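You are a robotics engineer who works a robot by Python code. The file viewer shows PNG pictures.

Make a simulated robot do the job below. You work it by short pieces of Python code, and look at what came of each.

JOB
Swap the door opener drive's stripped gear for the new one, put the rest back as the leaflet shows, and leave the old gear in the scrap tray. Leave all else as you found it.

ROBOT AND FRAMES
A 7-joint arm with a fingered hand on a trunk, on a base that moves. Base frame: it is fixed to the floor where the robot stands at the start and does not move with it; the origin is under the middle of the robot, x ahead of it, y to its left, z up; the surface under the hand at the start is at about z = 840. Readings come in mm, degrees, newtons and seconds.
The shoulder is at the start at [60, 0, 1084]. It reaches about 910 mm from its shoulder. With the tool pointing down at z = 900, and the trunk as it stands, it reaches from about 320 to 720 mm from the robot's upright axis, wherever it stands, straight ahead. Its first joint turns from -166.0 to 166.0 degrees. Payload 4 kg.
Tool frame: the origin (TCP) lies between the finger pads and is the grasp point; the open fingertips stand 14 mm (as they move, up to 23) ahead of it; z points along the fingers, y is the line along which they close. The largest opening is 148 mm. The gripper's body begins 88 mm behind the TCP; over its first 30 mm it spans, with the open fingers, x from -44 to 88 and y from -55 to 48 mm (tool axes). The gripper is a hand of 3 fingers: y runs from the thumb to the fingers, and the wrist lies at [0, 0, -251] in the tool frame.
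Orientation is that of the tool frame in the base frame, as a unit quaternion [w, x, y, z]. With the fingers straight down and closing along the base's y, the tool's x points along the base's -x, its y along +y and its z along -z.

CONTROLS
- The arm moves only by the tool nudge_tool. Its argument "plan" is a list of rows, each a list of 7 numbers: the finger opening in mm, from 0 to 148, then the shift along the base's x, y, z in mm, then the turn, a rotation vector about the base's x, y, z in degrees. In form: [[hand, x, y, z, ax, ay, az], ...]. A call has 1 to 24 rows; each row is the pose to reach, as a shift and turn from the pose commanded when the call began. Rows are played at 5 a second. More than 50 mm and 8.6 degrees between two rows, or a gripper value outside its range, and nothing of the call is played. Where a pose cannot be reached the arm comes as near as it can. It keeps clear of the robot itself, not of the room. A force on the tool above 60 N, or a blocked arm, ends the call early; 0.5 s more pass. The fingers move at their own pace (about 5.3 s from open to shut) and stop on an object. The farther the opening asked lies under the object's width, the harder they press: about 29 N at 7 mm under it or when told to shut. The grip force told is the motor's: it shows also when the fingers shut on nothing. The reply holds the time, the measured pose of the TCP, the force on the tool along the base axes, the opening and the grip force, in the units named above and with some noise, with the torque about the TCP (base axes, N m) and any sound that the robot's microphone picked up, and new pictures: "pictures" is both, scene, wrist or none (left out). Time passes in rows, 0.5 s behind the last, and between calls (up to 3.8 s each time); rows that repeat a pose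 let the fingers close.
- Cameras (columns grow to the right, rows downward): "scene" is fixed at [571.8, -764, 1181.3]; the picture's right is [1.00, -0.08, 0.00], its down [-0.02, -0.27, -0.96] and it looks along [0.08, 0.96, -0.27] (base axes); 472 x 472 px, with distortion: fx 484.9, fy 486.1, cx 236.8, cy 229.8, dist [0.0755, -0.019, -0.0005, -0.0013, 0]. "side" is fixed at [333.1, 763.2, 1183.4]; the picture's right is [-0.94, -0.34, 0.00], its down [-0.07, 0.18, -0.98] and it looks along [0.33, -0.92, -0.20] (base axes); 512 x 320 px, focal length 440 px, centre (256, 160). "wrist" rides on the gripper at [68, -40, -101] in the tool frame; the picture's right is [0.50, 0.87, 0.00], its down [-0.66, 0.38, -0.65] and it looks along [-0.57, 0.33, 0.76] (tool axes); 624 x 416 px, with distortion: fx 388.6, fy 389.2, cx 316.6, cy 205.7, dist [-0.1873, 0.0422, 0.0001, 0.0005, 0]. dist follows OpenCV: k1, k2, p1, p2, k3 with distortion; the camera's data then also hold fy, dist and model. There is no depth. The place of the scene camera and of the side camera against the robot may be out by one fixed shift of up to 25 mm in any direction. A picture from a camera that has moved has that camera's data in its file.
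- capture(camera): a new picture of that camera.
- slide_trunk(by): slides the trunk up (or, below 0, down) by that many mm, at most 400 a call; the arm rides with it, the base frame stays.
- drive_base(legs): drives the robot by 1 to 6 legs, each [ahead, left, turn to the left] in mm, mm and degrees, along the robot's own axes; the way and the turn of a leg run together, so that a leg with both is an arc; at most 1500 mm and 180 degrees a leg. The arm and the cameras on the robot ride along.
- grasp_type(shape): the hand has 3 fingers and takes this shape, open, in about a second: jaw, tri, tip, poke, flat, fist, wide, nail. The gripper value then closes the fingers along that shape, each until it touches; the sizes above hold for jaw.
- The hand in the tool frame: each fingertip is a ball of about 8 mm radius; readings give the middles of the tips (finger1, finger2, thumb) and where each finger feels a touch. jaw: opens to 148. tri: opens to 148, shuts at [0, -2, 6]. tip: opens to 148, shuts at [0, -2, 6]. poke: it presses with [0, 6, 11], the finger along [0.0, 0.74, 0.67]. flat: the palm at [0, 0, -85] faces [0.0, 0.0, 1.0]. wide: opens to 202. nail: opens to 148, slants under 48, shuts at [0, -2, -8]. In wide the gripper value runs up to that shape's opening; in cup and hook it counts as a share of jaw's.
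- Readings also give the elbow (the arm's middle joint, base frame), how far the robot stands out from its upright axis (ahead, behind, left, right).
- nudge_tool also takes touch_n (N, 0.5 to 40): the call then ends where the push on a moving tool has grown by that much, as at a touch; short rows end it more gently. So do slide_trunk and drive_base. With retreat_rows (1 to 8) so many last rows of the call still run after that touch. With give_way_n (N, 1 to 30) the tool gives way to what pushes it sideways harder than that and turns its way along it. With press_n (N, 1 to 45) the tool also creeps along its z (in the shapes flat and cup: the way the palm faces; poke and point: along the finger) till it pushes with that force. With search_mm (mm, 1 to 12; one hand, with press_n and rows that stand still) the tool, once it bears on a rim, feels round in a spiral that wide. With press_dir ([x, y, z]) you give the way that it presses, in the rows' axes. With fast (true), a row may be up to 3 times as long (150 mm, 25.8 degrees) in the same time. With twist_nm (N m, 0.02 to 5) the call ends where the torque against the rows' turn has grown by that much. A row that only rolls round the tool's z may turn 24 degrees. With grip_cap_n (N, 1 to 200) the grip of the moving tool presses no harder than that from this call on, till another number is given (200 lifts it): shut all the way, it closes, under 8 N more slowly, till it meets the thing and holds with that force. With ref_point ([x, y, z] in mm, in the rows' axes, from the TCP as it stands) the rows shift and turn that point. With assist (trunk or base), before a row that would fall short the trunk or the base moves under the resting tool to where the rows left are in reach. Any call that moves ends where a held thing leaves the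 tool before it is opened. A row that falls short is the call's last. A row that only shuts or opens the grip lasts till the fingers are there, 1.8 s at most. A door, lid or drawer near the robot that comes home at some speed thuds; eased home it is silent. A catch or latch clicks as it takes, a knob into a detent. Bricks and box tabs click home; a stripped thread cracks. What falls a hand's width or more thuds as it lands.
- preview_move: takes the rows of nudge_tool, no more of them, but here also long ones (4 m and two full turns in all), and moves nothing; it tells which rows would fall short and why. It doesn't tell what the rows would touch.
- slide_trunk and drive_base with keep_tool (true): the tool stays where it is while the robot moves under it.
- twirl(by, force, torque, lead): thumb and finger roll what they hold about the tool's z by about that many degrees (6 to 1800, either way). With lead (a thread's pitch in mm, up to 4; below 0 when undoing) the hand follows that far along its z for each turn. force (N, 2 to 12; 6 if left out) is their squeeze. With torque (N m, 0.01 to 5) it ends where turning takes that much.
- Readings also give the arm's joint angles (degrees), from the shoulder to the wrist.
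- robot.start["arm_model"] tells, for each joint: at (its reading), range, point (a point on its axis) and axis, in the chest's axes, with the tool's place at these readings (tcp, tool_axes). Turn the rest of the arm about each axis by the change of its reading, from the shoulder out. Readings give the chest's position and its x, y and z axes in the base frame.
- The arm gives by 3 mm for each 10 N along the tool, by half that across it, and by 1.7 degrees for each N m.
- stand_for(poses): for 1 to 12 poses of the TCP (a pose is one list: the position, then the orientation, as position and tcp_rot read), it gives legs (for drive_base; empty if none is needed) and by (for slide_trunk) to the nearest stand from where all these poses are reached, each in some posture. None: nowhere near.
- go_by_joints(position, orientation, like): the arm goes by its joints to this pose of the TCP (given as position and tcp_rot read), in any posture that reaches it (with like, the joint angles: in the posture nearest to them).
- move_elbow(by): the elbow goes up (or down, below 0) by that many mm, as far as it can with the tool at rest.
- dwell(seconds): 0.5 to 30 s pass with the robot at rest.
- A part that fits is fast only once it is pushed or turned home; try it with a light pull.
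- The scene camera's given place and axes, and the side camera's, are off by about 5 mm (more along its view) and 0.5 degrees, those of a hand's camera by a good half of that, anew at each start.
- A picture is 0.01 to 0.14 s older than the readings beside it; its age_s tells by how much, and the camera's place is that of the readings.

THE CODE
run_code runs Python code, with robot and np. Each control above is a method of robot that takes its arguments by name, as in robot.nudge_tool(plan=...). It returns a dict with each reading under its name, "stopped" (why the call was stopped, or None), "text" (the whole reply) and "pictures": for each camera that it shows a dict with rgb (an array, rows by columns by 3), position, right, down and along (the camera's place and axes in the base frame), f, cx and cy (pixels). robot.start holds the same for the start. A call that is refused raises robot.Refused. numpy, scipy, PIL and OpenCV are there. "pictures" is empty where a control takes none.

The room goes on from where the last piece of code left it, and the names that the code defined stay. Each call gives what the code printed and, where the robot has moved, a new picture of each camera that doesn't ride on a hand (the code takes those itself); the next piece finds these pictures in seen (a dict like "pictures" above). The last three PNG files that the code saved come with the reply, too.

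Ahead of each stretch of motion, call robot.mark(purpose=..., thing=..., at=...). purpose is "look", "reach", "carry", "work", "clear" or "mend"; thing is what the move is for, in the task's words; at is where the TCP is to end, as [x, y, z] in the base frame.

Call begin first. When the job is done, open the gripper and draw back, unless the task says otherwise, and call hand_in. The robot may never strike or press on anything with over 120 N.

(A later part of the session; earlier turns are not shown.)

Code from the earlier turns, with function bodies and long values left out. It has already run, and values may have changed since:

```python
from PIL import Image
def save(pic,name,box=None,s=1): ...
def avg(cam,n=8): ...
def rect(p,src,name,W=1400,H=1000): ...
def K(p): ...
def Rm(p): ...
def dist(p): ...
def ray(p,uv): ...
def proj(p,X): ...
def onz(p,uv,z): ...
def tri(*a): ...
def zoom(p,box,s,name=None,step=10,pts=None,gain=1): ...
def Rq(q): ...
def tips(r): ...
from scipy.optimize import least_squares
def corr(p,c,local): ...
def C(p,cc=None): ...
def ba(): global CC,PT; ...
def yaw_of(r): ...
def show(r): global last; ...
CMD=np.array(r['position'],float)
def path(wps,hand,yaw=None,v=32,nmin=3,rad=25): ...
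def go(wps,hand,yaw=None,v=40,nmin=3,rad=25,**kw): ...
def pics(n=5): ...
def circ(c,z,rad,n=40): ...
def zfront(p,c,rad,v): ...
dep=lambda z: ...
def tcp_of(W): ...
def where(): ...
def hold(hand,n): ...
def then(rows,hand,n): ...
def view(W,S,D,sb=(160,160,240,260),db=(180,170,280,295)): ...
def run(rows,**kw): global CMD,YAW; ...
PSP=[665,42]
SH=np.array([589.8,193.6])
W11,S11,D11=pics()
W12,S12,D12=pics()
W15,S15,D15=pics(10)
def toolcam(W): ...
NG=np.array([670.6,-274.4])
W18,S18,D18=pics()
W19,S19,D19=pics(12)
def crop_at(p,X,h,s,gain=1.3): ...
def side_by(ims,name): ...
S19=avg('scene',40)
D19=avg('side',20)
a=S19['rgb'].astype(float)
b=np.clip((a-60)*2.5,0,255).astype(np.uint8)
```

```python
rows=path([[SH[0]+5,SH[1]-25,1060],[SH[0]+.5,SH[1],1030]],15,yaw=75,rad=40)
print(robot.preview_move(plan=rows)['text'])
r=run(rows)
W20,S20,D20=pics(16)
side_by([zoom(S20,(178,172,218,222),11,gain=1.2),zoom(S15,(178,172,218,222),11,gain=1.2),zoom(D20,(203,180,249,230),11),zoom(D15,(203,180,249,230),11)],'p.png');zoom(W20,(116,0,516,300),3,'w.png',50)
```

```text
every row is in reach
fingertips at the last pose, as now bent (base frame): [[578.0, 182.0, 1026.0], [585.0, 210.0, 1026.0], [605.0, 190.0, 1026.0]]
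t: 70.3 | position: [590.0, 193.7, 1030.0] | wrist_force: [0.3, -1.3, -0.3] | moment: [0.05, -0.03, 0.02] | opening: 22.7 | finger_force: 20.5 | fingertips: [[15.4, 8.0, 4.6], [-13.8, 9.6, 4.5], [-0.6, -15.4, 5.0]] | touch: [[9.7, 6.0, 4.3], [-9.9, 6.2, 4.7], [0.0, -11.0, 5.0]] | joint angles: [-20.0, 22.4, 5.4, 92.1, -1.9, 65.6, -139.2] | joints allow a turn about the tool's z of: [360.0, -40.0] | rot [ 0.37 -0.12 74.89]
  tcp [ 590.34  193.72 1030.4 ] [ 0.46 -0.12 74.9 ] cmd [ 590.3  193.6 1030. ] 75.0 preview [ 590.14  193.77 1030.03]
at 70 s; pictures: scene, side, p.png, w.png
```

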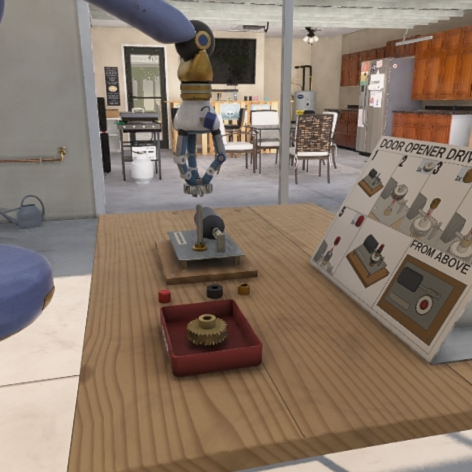

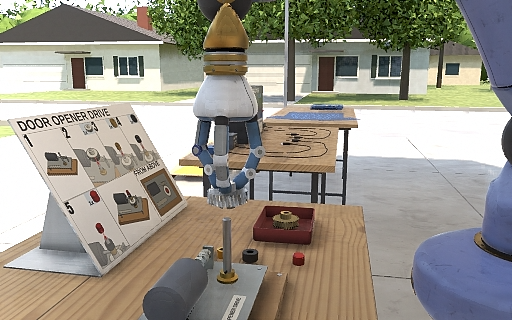

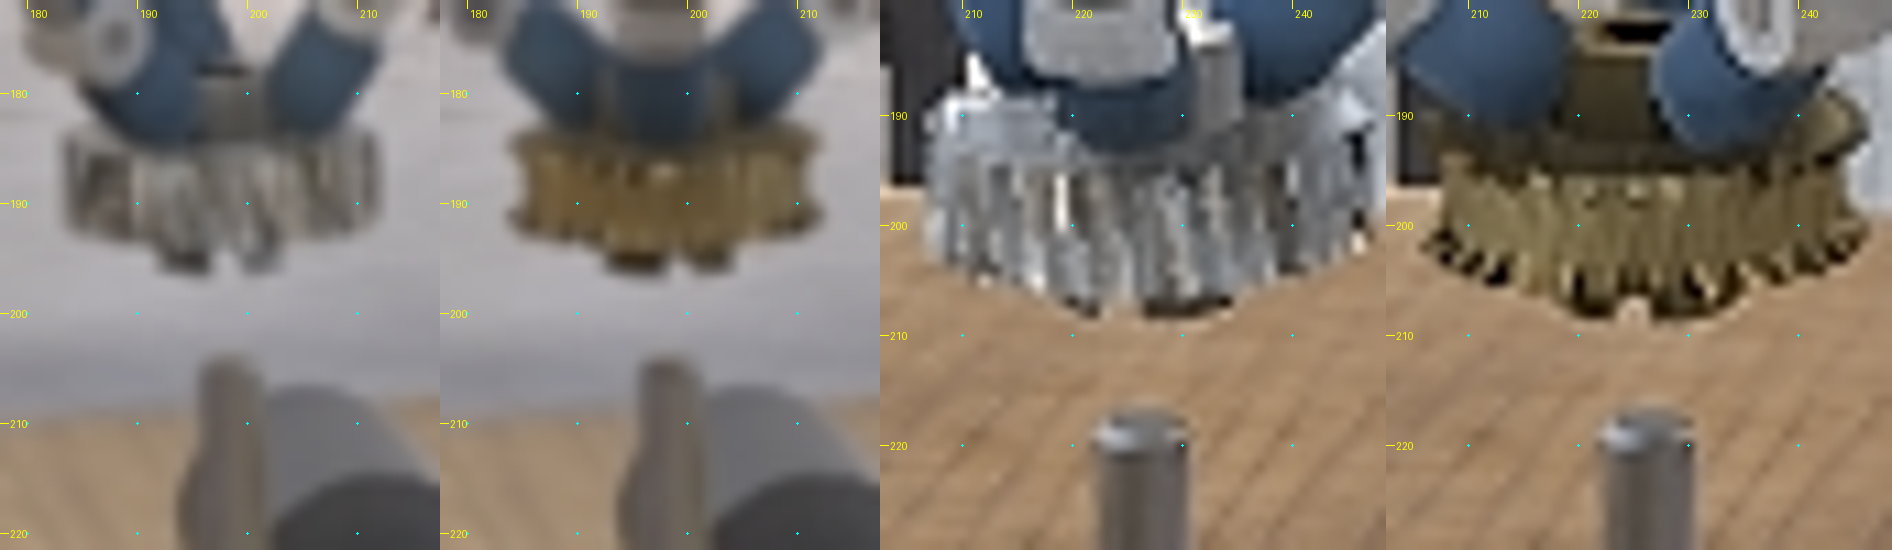

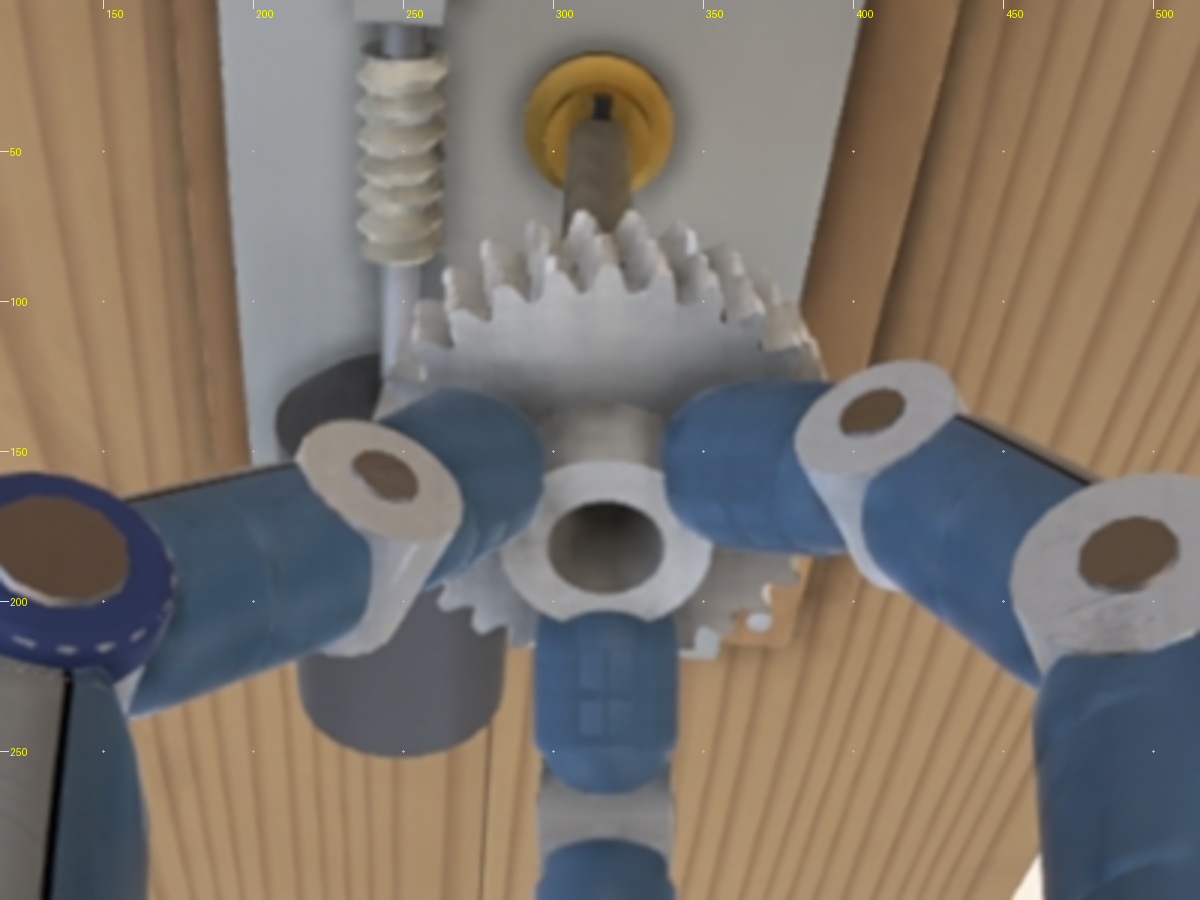

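```python
def edges(p,v,u0,u1,ch=None):
    a=p['rgb'].astype(float)[v[0]:v[1]+1].mean(0);g=np.linalg.norm(np.diff(a,axis=0),axis=1);o=[]
    for u in(u0,u1):
        i=int(u)-2+np.argmax(g[int(u)-2:int(u)+2]);w=g[i-1:i+2];o.append((np.arange(i-1,i+2)+.5)@w/w.sum())
    return np.array(o)
for n,p,v,u,z in[('S shaft',S20,(205,206),(195.5,201),971),('S new rim',S20,(188,190),(183.3,212),1005),('S new hub',S20,(195,195),(191.8,203),992),('S old rim',S15,(188,190),(185.3,210.5),1005),('S old hub',S15,(195,195),(192.3,204),992),
  ('D shaft',D20,(222,225),(222.3,230.5),966),('D new rim',D20,(200,201),(206.5,247.2),1000),('D old rim',D15,(202,202),(206,246),998)]:
    e=edges(p,v,*u);print(n,e,e.mean().round(2),(e.mean()-proj(C(p),[*SH,z])[0,0]).round(2))
tc=toolcam(W20)
print('flange yaw0',onz(tc,(315.8,44),881.5-1030),'yaw75',onz(tc,(315.2,41.7),881.5-1030))
print('hole old',onz(tc,(315.7,183.5),-2.5),'new',onz(tc,(317.5,182),-2.5),onz(tc,(317.5,182),-3.2))
side_by([zoom(W15,(230,5,400,225),5),zoom(W20,(230,5,400,225),5)],'p.png')
```

```text
S shaft [195.66 201.24] 198.45 0.42
S new rim [183.43 212.09] 197.76 0.15
S new hub [191.88 203.1 ] 197.49 -0.28
S old rim [185.13 211.31] 198.22 0.6
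S old hub [192.52 204.09] 198.3 0.53
D shaft [222.41 230.55] 226.48 -0.27
D new rim [206.59 247.34] 226.96 0.46
D old rim [205.52 245.18] 225.35 -1.17
flange yaw0 [   0.47    0.2  -148.5 ] yaw75 [  -0.65   -0.89 -148.5 ]
hole old [ 0.41  0.04 -2.5 ] new [-0.44  0.25 -2.5 ] [ 0.03  0.52 -3.2 ]
at 70 s; pictures: p.png
```

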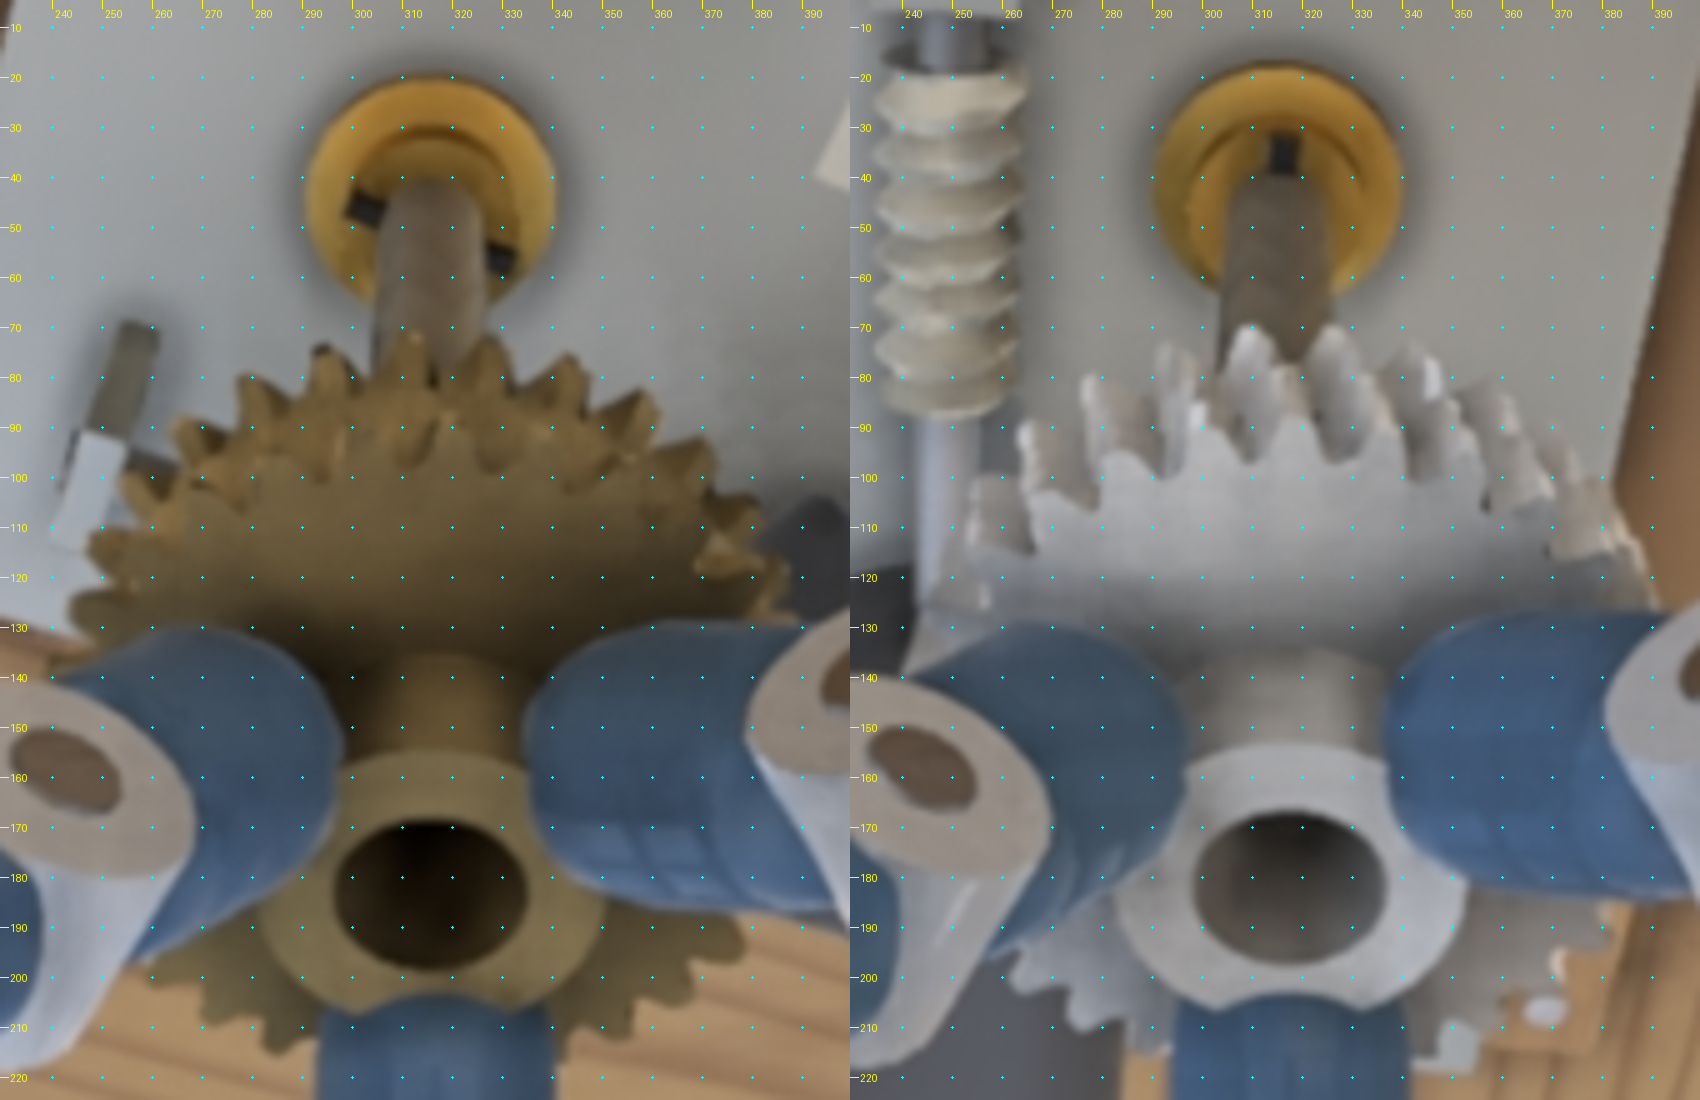

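```python
robot.mark(purpose='carry',thing='new gear',at=[591.2,193.4,933])
r=run([[15,.6,-.1,-4,0,0,0],[15,.9,-.2,-9,0,0,0]])
r=run([[15,0,0,-z,0,0,0] for z in (2,4,6,8,10,13,17,21,26,31,36,41,46,51,56,61,66)],touch_n=5)
W21,S21,D21=pics(8);view(W21,S21,D21)
```

```text
t: 71.1 | position: [590.8, 193.7, 1021.3] | wrist_force: [-0.2, 0.2, -0.3] | moment: [-0.03, -0.02, 0.02] | opening: 22.7 | finger_force: 20.6 | fingertips: [[15.4, 8.0, 4.6], [-13.8, 9.6, 4.5], [-0.6, -15.4, 5.0]] | touch: [[10.5, 6.6, 4.1], [-9.5, 5.7, 5.3], [-0.6, -10.7, 4.7]] | joint angles: [-19.9, 23.0, 5.4, 92.9, -1.9, 64.3, -139.0] | joints allow a turn about the tool's z of: [360.0, -40.0] | rot [ 0.49 -0.12 74.79]
  tcp [ 590.58  193.57 1021.4 ] [ 0.41 -0.04 74.8 ] cmd [ 591.2  193.4 1021. ] 75.0 preview [ 591.14  193.09 1021.03]
t: 74.9 | position: [590.8, 194.1, 955.5] | wrist_force: [-0.8, -0.7, 0.1] | moment: [-0.02, 0.0, 0.04] | opening: 21.3 | finger_force: 18.6 | fingertips: [[15.4, 8.0, 4.6], [-13.8, 9.6, 4.5], [-0.6, -15.4, 5.0]] | touch: [[10.0, 6.1, 6.0], [-10.2, 6.0, 4.9], [1.3, -11.3, 5.5]] | joint angles: [-19.6, 27.8, 5.7, 98.0, -2.9, 54.4, -138.4] | joints allow a turn about the tool's z of: [360.0, -80.0] | rot [ 0.37 -0.12 74.79]
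  tcp [591.81 193.57 954.97] [ 0.39 -0.17 74.82] cmd [591.2 193.4 955. ] 75.0 preview [591.14 193.1  955.03]
at 75 s; pictures: scene, side, w.png, f.png
```

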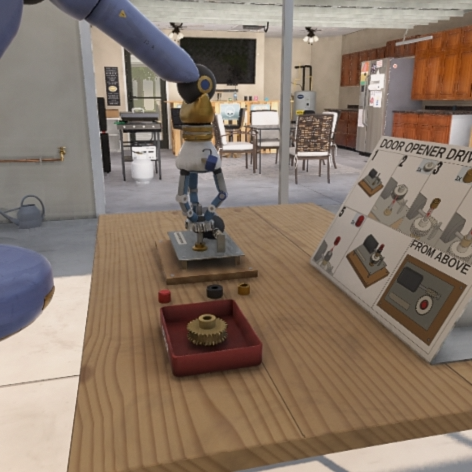

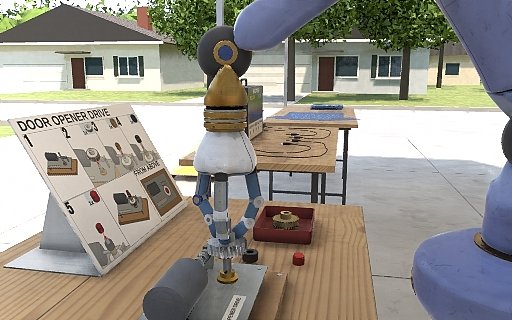

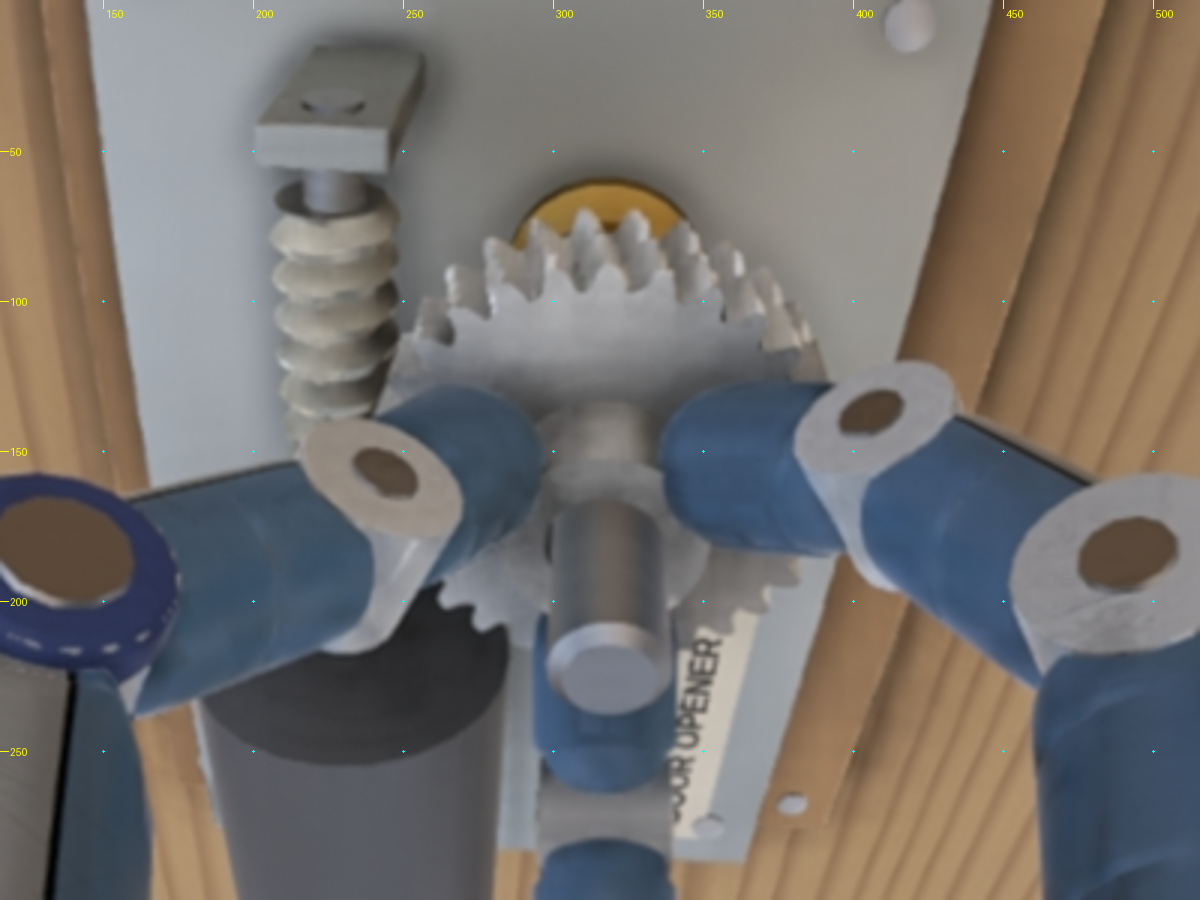

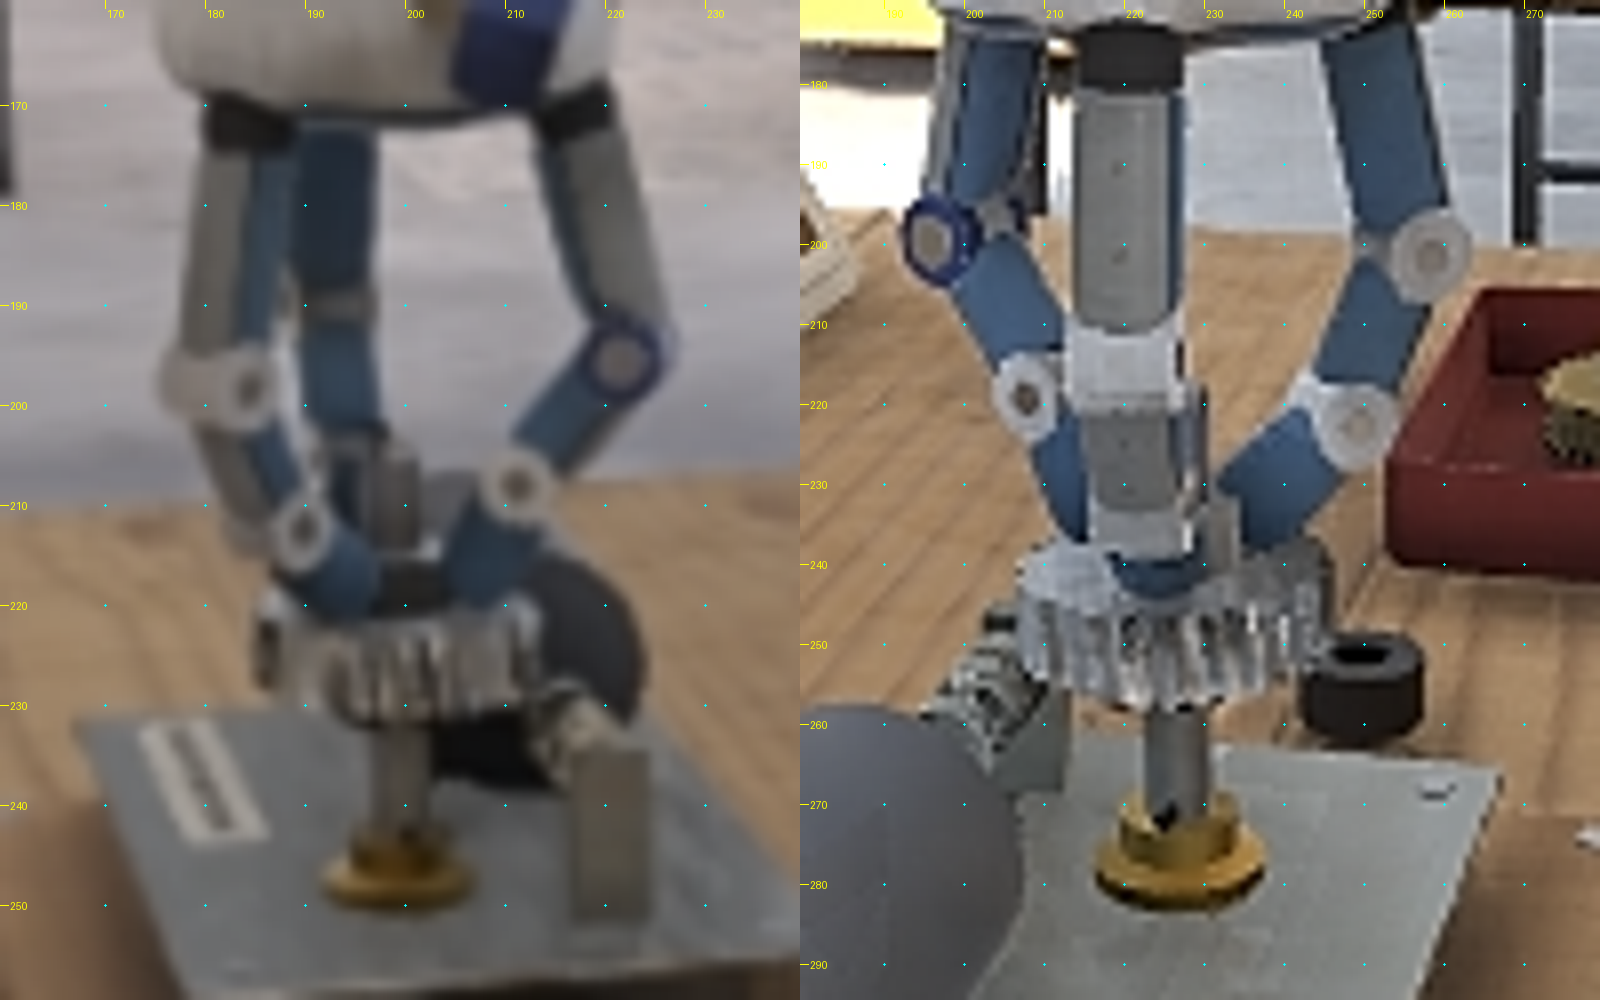

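```python
tc=toolcam(W12)
def ang(uvs,z,yaw):
    P=np.array([onz(tc,uv,z)[:2] for uv in uvs])
    s=least_squares(lambda c:np.linalg.norm(P-c,axis=1)-29,[0,0]);c=s.x
    return c,(np.degrees(np.arctan2(*(P-c).T[::-1]))+yaw)%360
px=lambda L:[(116+x/3-.5,y/3-.5) for x,y in L]
print(ang(px([(407,310),(434,274),(467,243),(510,218),(558,204),(606,200),(655,203),(702,217),(742,242),(777,273),(801,310)]),900-934,0))
print(ang(px([(421,298),(449,265),(488,238),(535,220),(584,209),(637,210),(687,222),(733,243),(773,273)]),-33.3,75))
```

```text
(array([0.21, 0.6 ]), array([269.7 , 257.37, 245.5 , 233.1 , 221.08, 209.65, 198.05, 186.31, 174.55, 162.32, 150.14]))
(array([0.84, 1.17]), array([338.06, 326.51, 314.5 , 302.21, 290.2 , 277.67, 265.33, 252.85, 240.01]))
at 75 s; pictures: none, as the robot has not moved
```

```python
robot.mark(purpose='work',thing='new gear',at=[591.2,193.4,932.5])
r=run([[15,0,0,-z,0,0,min(3.3,z*1.1)] for z in (1.5,3,5,7,9,11,13,15,17,18.5,20,21.5,23,24.5,26,27)],touch_n=5)
W22,S22,D22=pics(8);zoom(W22,(116,0,516,300),3,'w.png',50)
side_by([zoom(S22,(178,210,218,260),11,gain=1.2),zoom(S11,(178,210,218,260),11,gain=1.2),zoom(D22,(203,238,249,288),11),zoom(D11,(203,238,249,288),11)],'p.png')
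```

```text
t: 78.8 | position: [590.7, 194.6, 930.0] | wrist_force: [-0.8, 0.3, 1.7] | moment: [-0.03, 0.02, 0.02] | opening: 21.4 | finger_force: 26.4 | fingertips: [[13.7, 8.7, 4.0], [-13.8, 9.6, 4.5], [-0.6, -15.4, 5.0]] | touch: [[10.2, 6.2, 4.5], [-9.6, 6.0, 4.8], [-0.3, -10.7, 5.6]] | joint angles: [-19.1, 30.0, 6.6, 99.4, -4.0, 50.9, -141.0] | joints allow a turn about the tool's z of: [360.0, -70.0] | stopped in row 16: the force on the tool changed by as much as was asked; the commanded pose now lies on the row's line, as far along as the tool got | rot [ 0.12  0.   78.3 ]
  STOP: stopped in row 16: the force on the tool changed by as much as was asked; the commanded pose now lies on the row's line, as far along as the tool got
  tcp [591.61 194.25 930.97] [ 0.31  0.05 78.32] cmd [591.2  193.4  930.97] 78.3 preview [591.24 192.9  929.83]
at 79 s; pictures: scene, side, w.png, p.png
```

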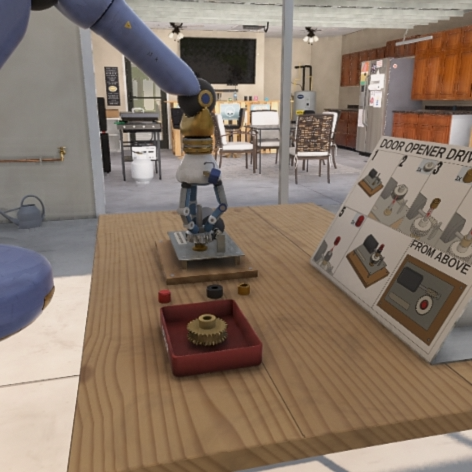

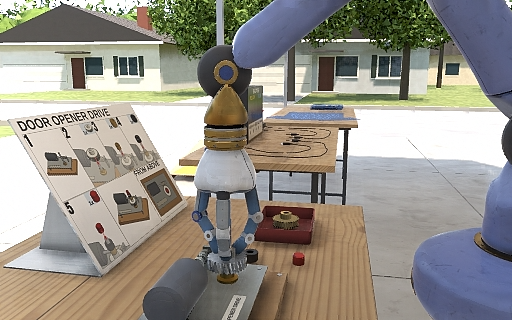

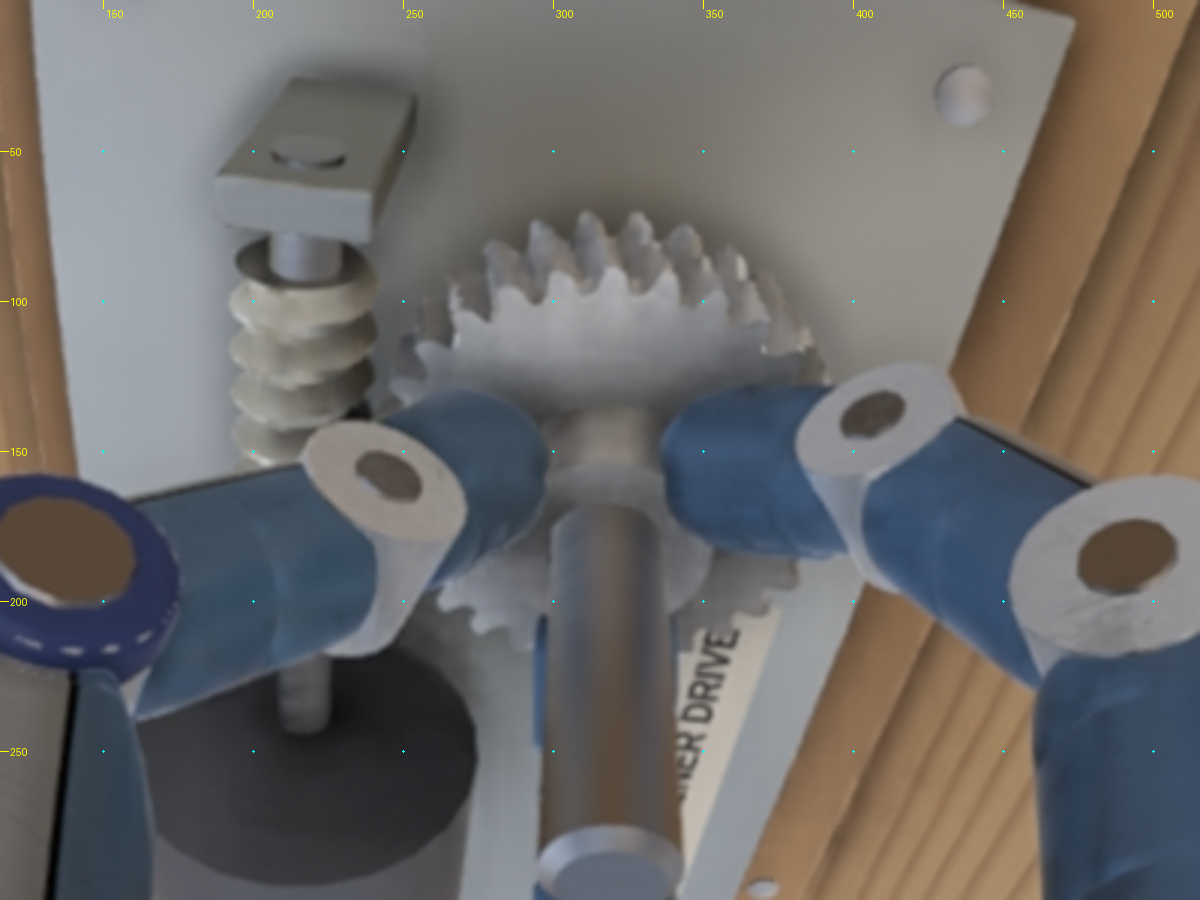

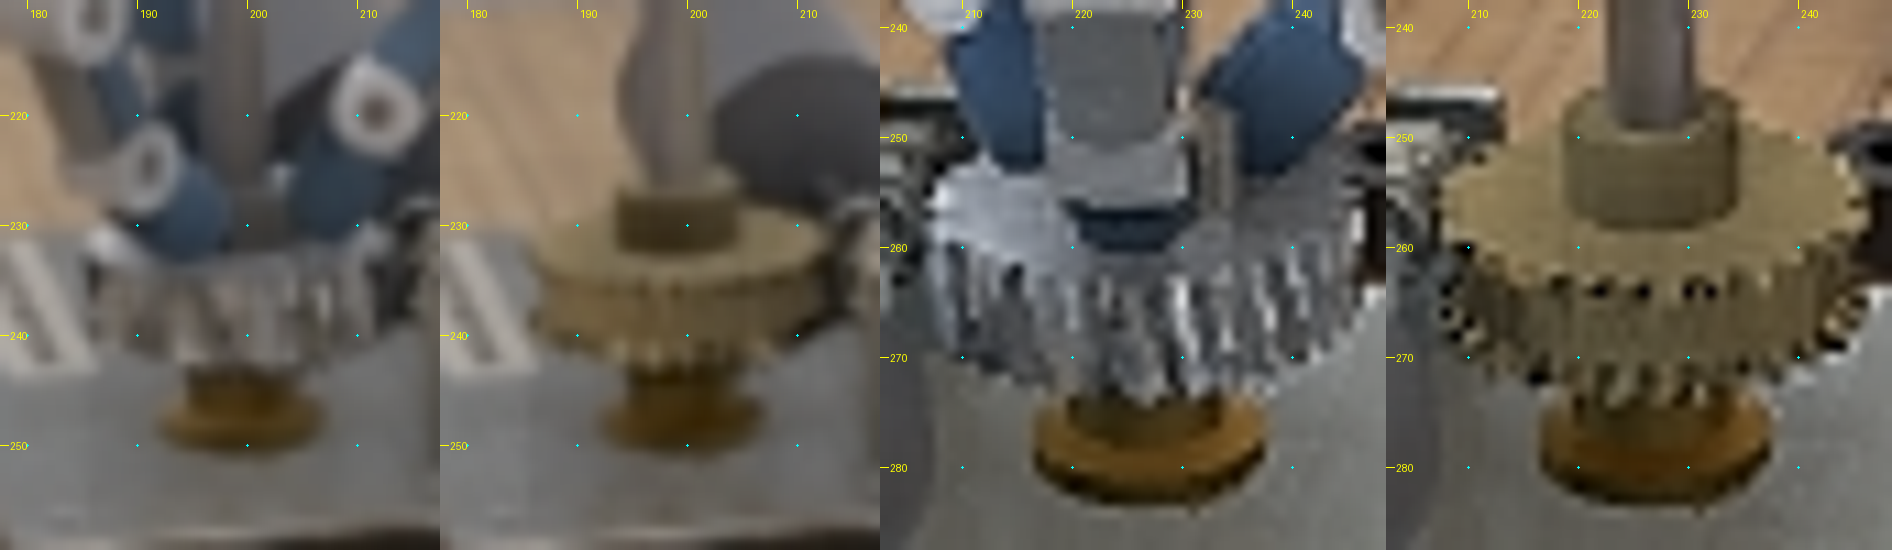

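```python
CMD[2]=930.3;YAW=78.3
w=C(W19);print([onz(w,uv,z) for uv,z in (((508.3,152.7),856),((542.5,112),856),((602,28),858))])
robot.mark(purpose='clear',thing='new gear',at=[591.2,193.4,1005])
r=run([[38,0,0,.8,0,0,0]]*3)
robot.mark(purpose='reach',thing='brass spacer',at=[*PSP,855.5])
rows=path([[591.2,193.4,1020],[655,62,1000],[*PSP,920],[*PSP,876]],38,yaw=0,rad=28,nmin=20)
# keep the hand's turn till the tips are over the shaft's end
k0=next(i for i,q in enumerate(rows) if q[3]>25);n=len(rows)
for i,q in enumerate(rows):
    t=max(0,(i-k0)/(n-1-k0));q[6]=-78.3*(3*t*t-2*t**3)
r=run(rows)
W23,S23,D23=pics(8);zoom(W23,(116,0,516,300),3,'w.png',50)
side_by([zoom(S23,(178,210,218,260),11,gain=1.2),zoom(S11,(178,210,218,260),11,gain=1.2),zoom(D23,(203,238,249,288),11),zoom(D11,(203,238,249,288),11)],'p.png')
```

```text
[array([667.93,  39.81, 856.  ]), array([616.26,  34.93, 856.  ]), array([528.07,  17.85, 858.  ])]
t: 80.3 | position: [590.8, 193.2, 931.2] | wrist_force: [0.4, 1.0, 0.1] | mean force: [-0.09, -0.39, 0.07] | moment: [-0.03, -0.02, 0.02] | opening: 39.2 | finger_force: 0.0 | fingertips: [[22.7, 13.1, 4.7], [-22.1, 12.5, 6.3], [-0.6, -27.1, 6.5]] | joint angles: [-19.0, 29.9, 6.6, 99.4, -4.0, 51.0, -141.0] | joints allow a turn about the tool's z of: [360.0, -70.0] | rot [ 0.12  0.   78.3 ]
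  tcp [591.65 193.36 931.83] [ 0.33  0.06 78.31] cmd [591.2 193.4 931.1] 78.3 preview [590.52 193.76 931.17]
t: 84.7 | position: [665.1, 43.4, 875.5] | wrist_force: [0.8, -0.1, -0.1] | moment: [0.01, 0.0, 0.0] | opening: 39.2 | finger_force: 0.0 | fingertips: [[22.7, 13.1, 4.7], [-22.1, 12.5, 6.3], [-0.6, -27.1, 6.5]] | joint angles: [-12.4, 40.4, -10.7, 92.7, 9.6, 47.8, -92.3] | joints allow a turn about the tool's z of: [300.0, -130.0] | rot [0.11 0.   0.  ]
  tcp [665.24  42.95 875.69] [ 0.13 -0.07  0.06] cmd [665.  42. 876.] 0.0 preview [664.    42.15 876.17]
at 85 s; pictures: scene, side, w.png, p.png
```

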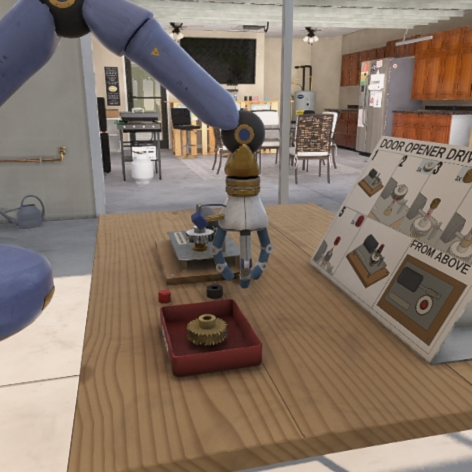

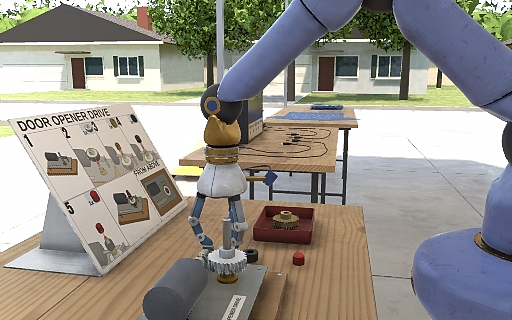

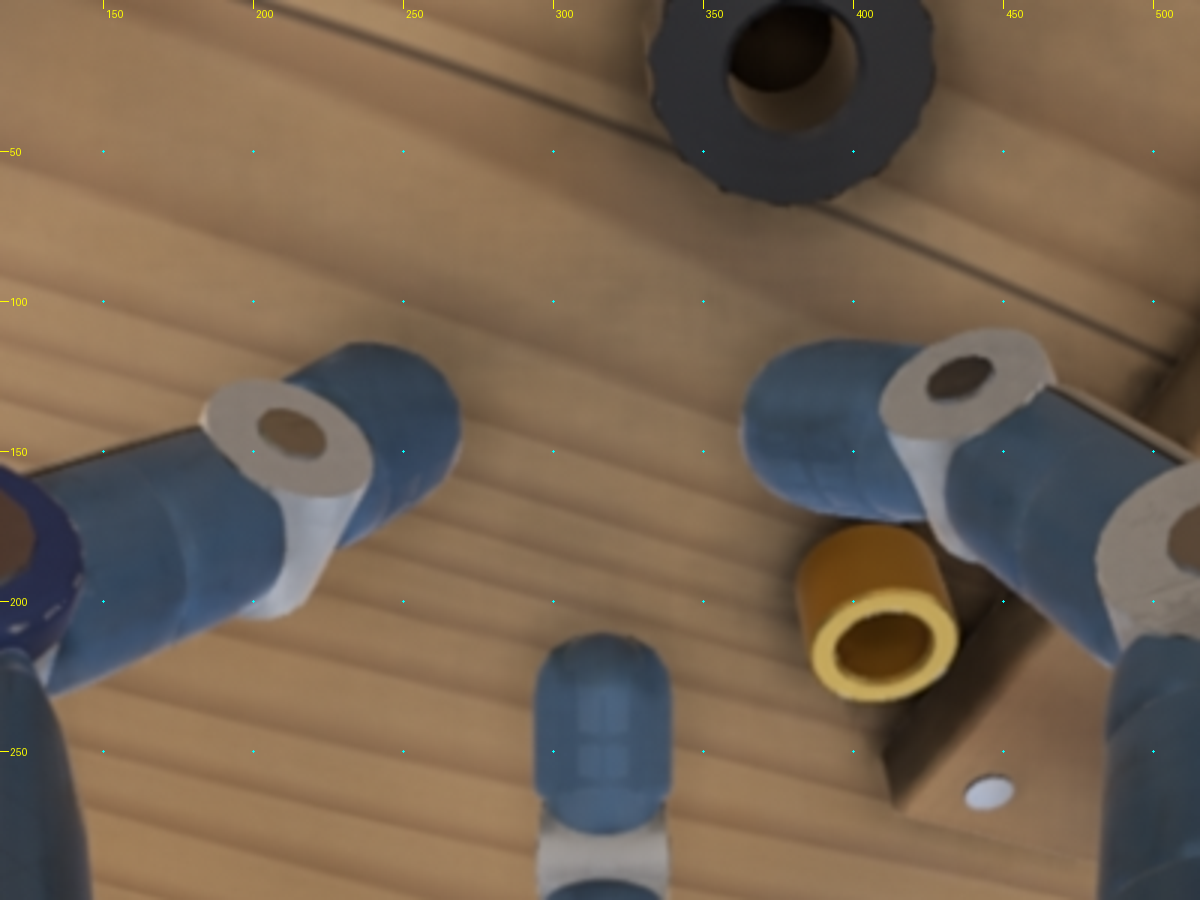

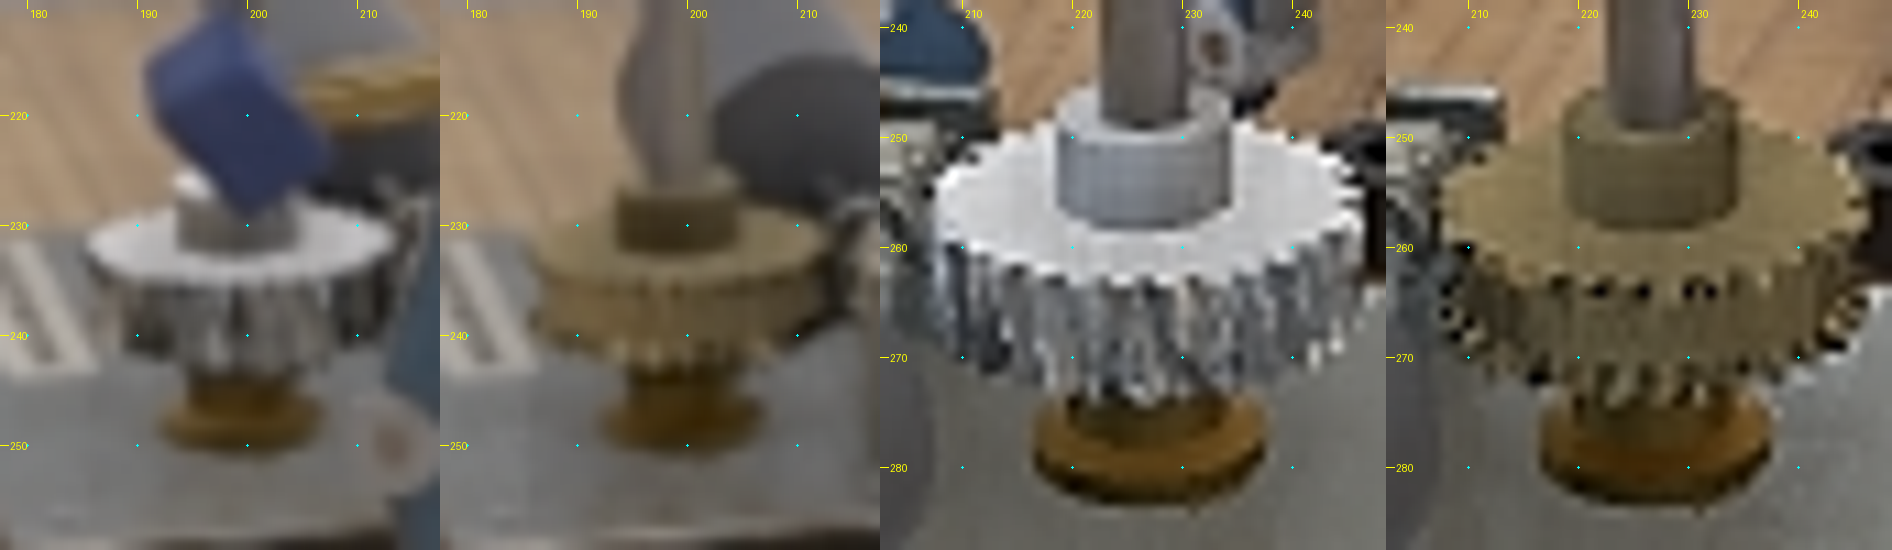

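```python
tc=toolcam(W23)
for z in (855.5,):
    print('spacer',CMD+onz(tc,(410.2,214.5),z-876),'collar',CMD+onz(tc,(380,22),z-876))
print('abs',onz(C(W23),(410.2,214.5),855.5),onz(C(W23),(380,22),855.5),onz(C(W23),(445.3,263.5),856.4))
s=C(S12);print('scene',[onz(s,uv,z) for uv,z in(((243.5,284.5),855.5),((214.2,287.2),855.5),((164,291.5),858))])
d=C(D15);print('side',[onz(d,uv,z) for uv,z in(((221.5,248.5),855.5),((249.7,251.2),855.5),((298.3,254.3),858))])
print(tri((s,(243.5,284.5)),(d,(221.5,248.5))),tri((s,(214.2,287.2)),(d,(249.7,251.2))),tri((s,(164,291.5)),(d,(298.3,254.3))))
zoom(W23,(0,0,624,416),3,'w.png',50)
side_by([zoom(S23,(200,250,280,310),11,gain=1.2),zoom(S22,(200,250,280,310),11,gain=1.2)],'p.png')
```

```text
spacer [671.95  92.48 855.5 ] collar [613.57  34.92 855.5 ]
abs [672.3   93.04 855.5 ] [613.94  35.36 855.5 ] [688.54 128.66 856.4 ]
scene [array([667.58,  45.56, 855.5 ]), array([613.88,  37.83, 855.5 ]), array([525.8 ,  20.81, 858.  ])]
side [array([669.38,  39.74, 855.5 ]), array([614.95,  33.24, 855.5 ]), array([525.17,  21.38, 858.  ])]
(array([667.6,  42.9, 856.8]), [0.4, 0.4]) (array([613.9,  35.6, 856.5]), [0.2, 0.2]) (array([525.5,  21. , 857.9]), [0.3, 0.3])
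at 85 s; pictures: w.png, p.png
```

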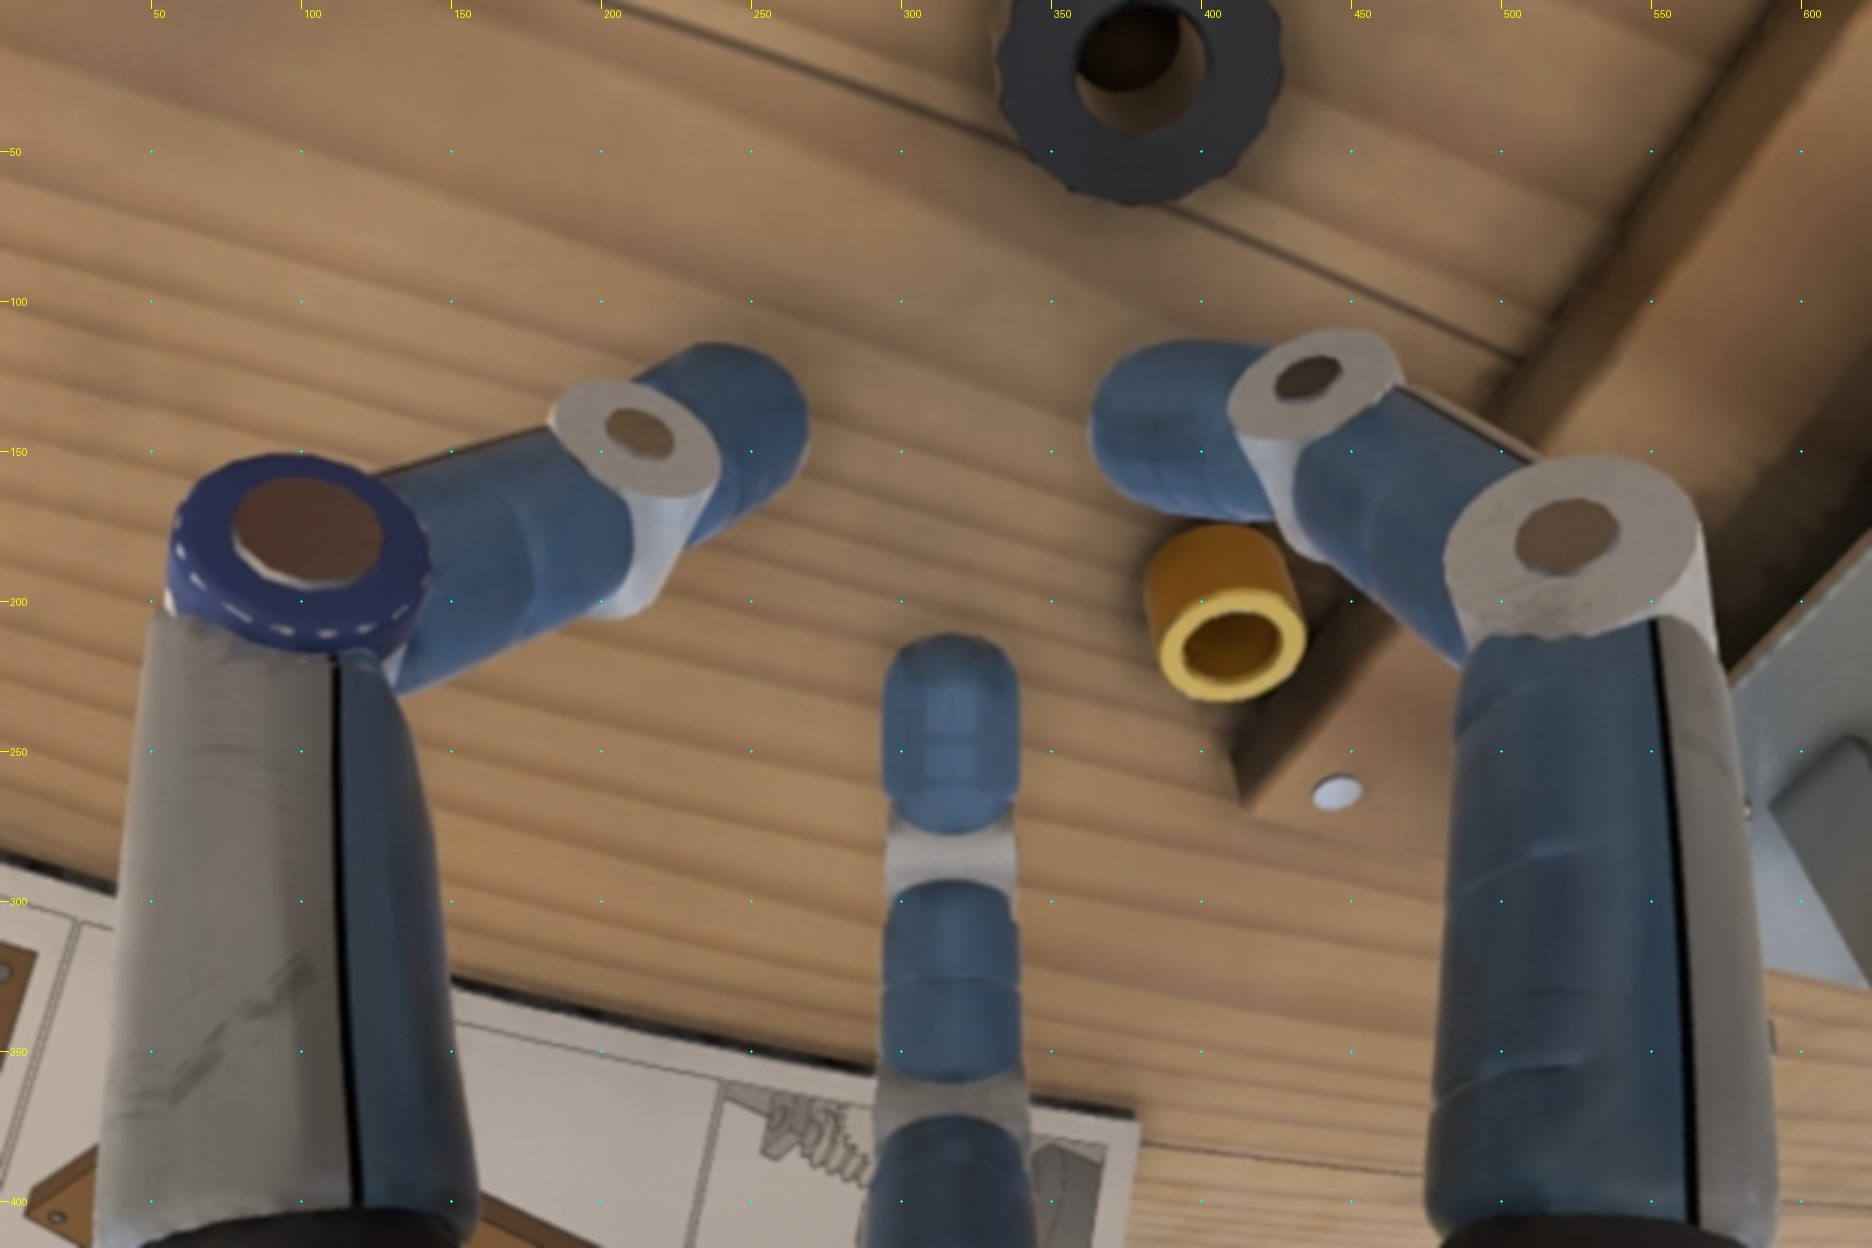

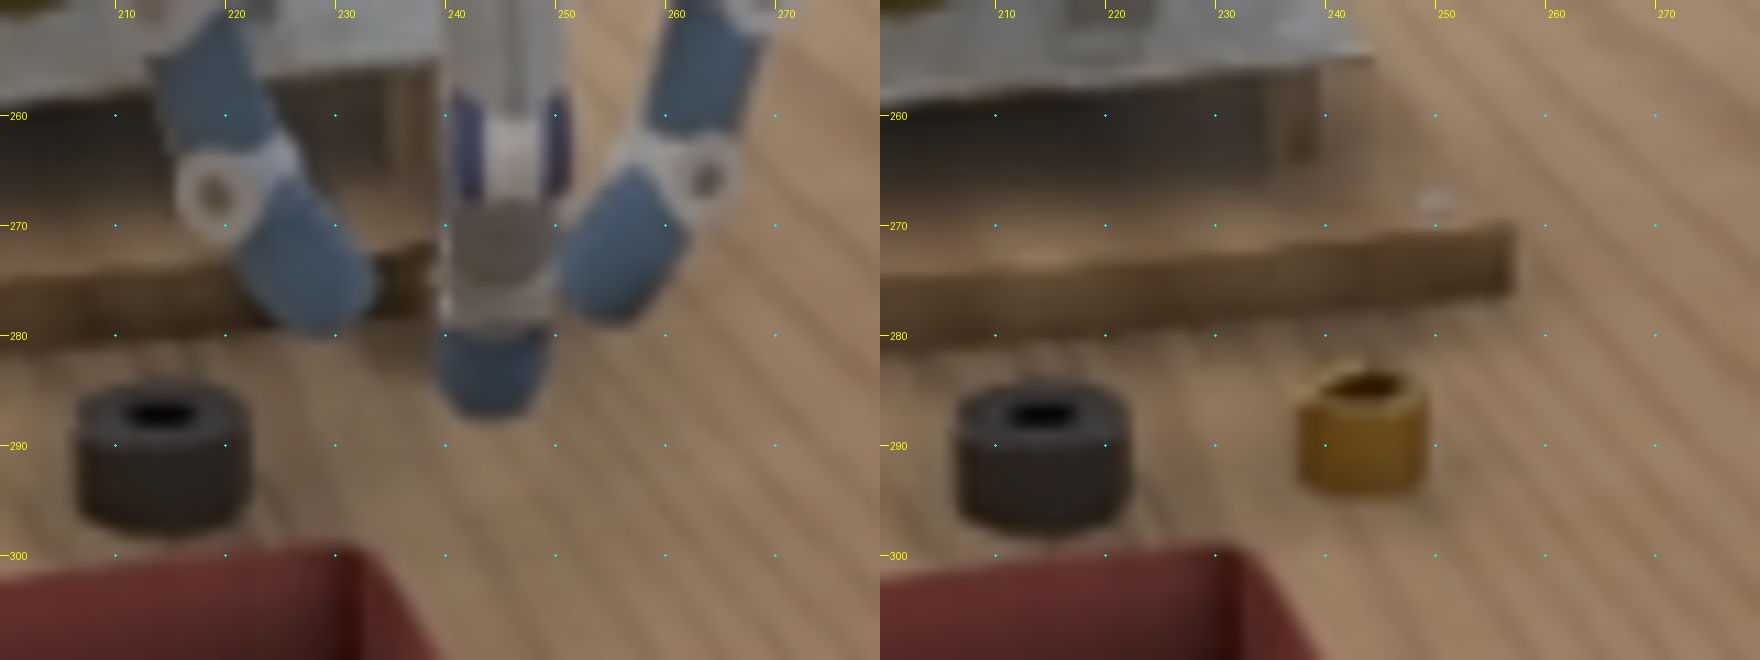

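```python
f=lambda uv,z:CMD+onz(tc,uv,z-876)
sp=f((410.2,214.5),855.7)
n=np.array([np.cos(np.radians(98.8)),np.sin(np.radians(98.8)),0])
for uv,z in(((414,268.5),854.5),((410.5,252),839.7),((506,121),839.7),((592,0),839.7),((516,150),854.5),((445.3,263.5),856.4)):
    X=f(uv,z);print(uv,X,((X-sp)@n).round(1))
pts=np.r_[circ(sp-CMD,855.7-876,10.5),circ(sp-CMD,839.7-876,10.5)]
zoom(W23,(360,150,480,290),8,'p.png',pts=proj(tc,pts),gain=1.4)
```

```text
(414, 268.5) [700.21 118.32 854.5 ] 21.3
(410.5, 252) [703.07 121.75 839.7 ] 24.3
(506, 121) [620.25 106.94 839.7 ] 22.3
(592, 0) [565.43  99.05 839.7 ] 22.9
(516, 150) [624.4  108.97 854.5 ] 23.7
(445.3, 263.5) [688.15 127.97 856.4 ] 32.7
at 85 s; pictures: p.png
```

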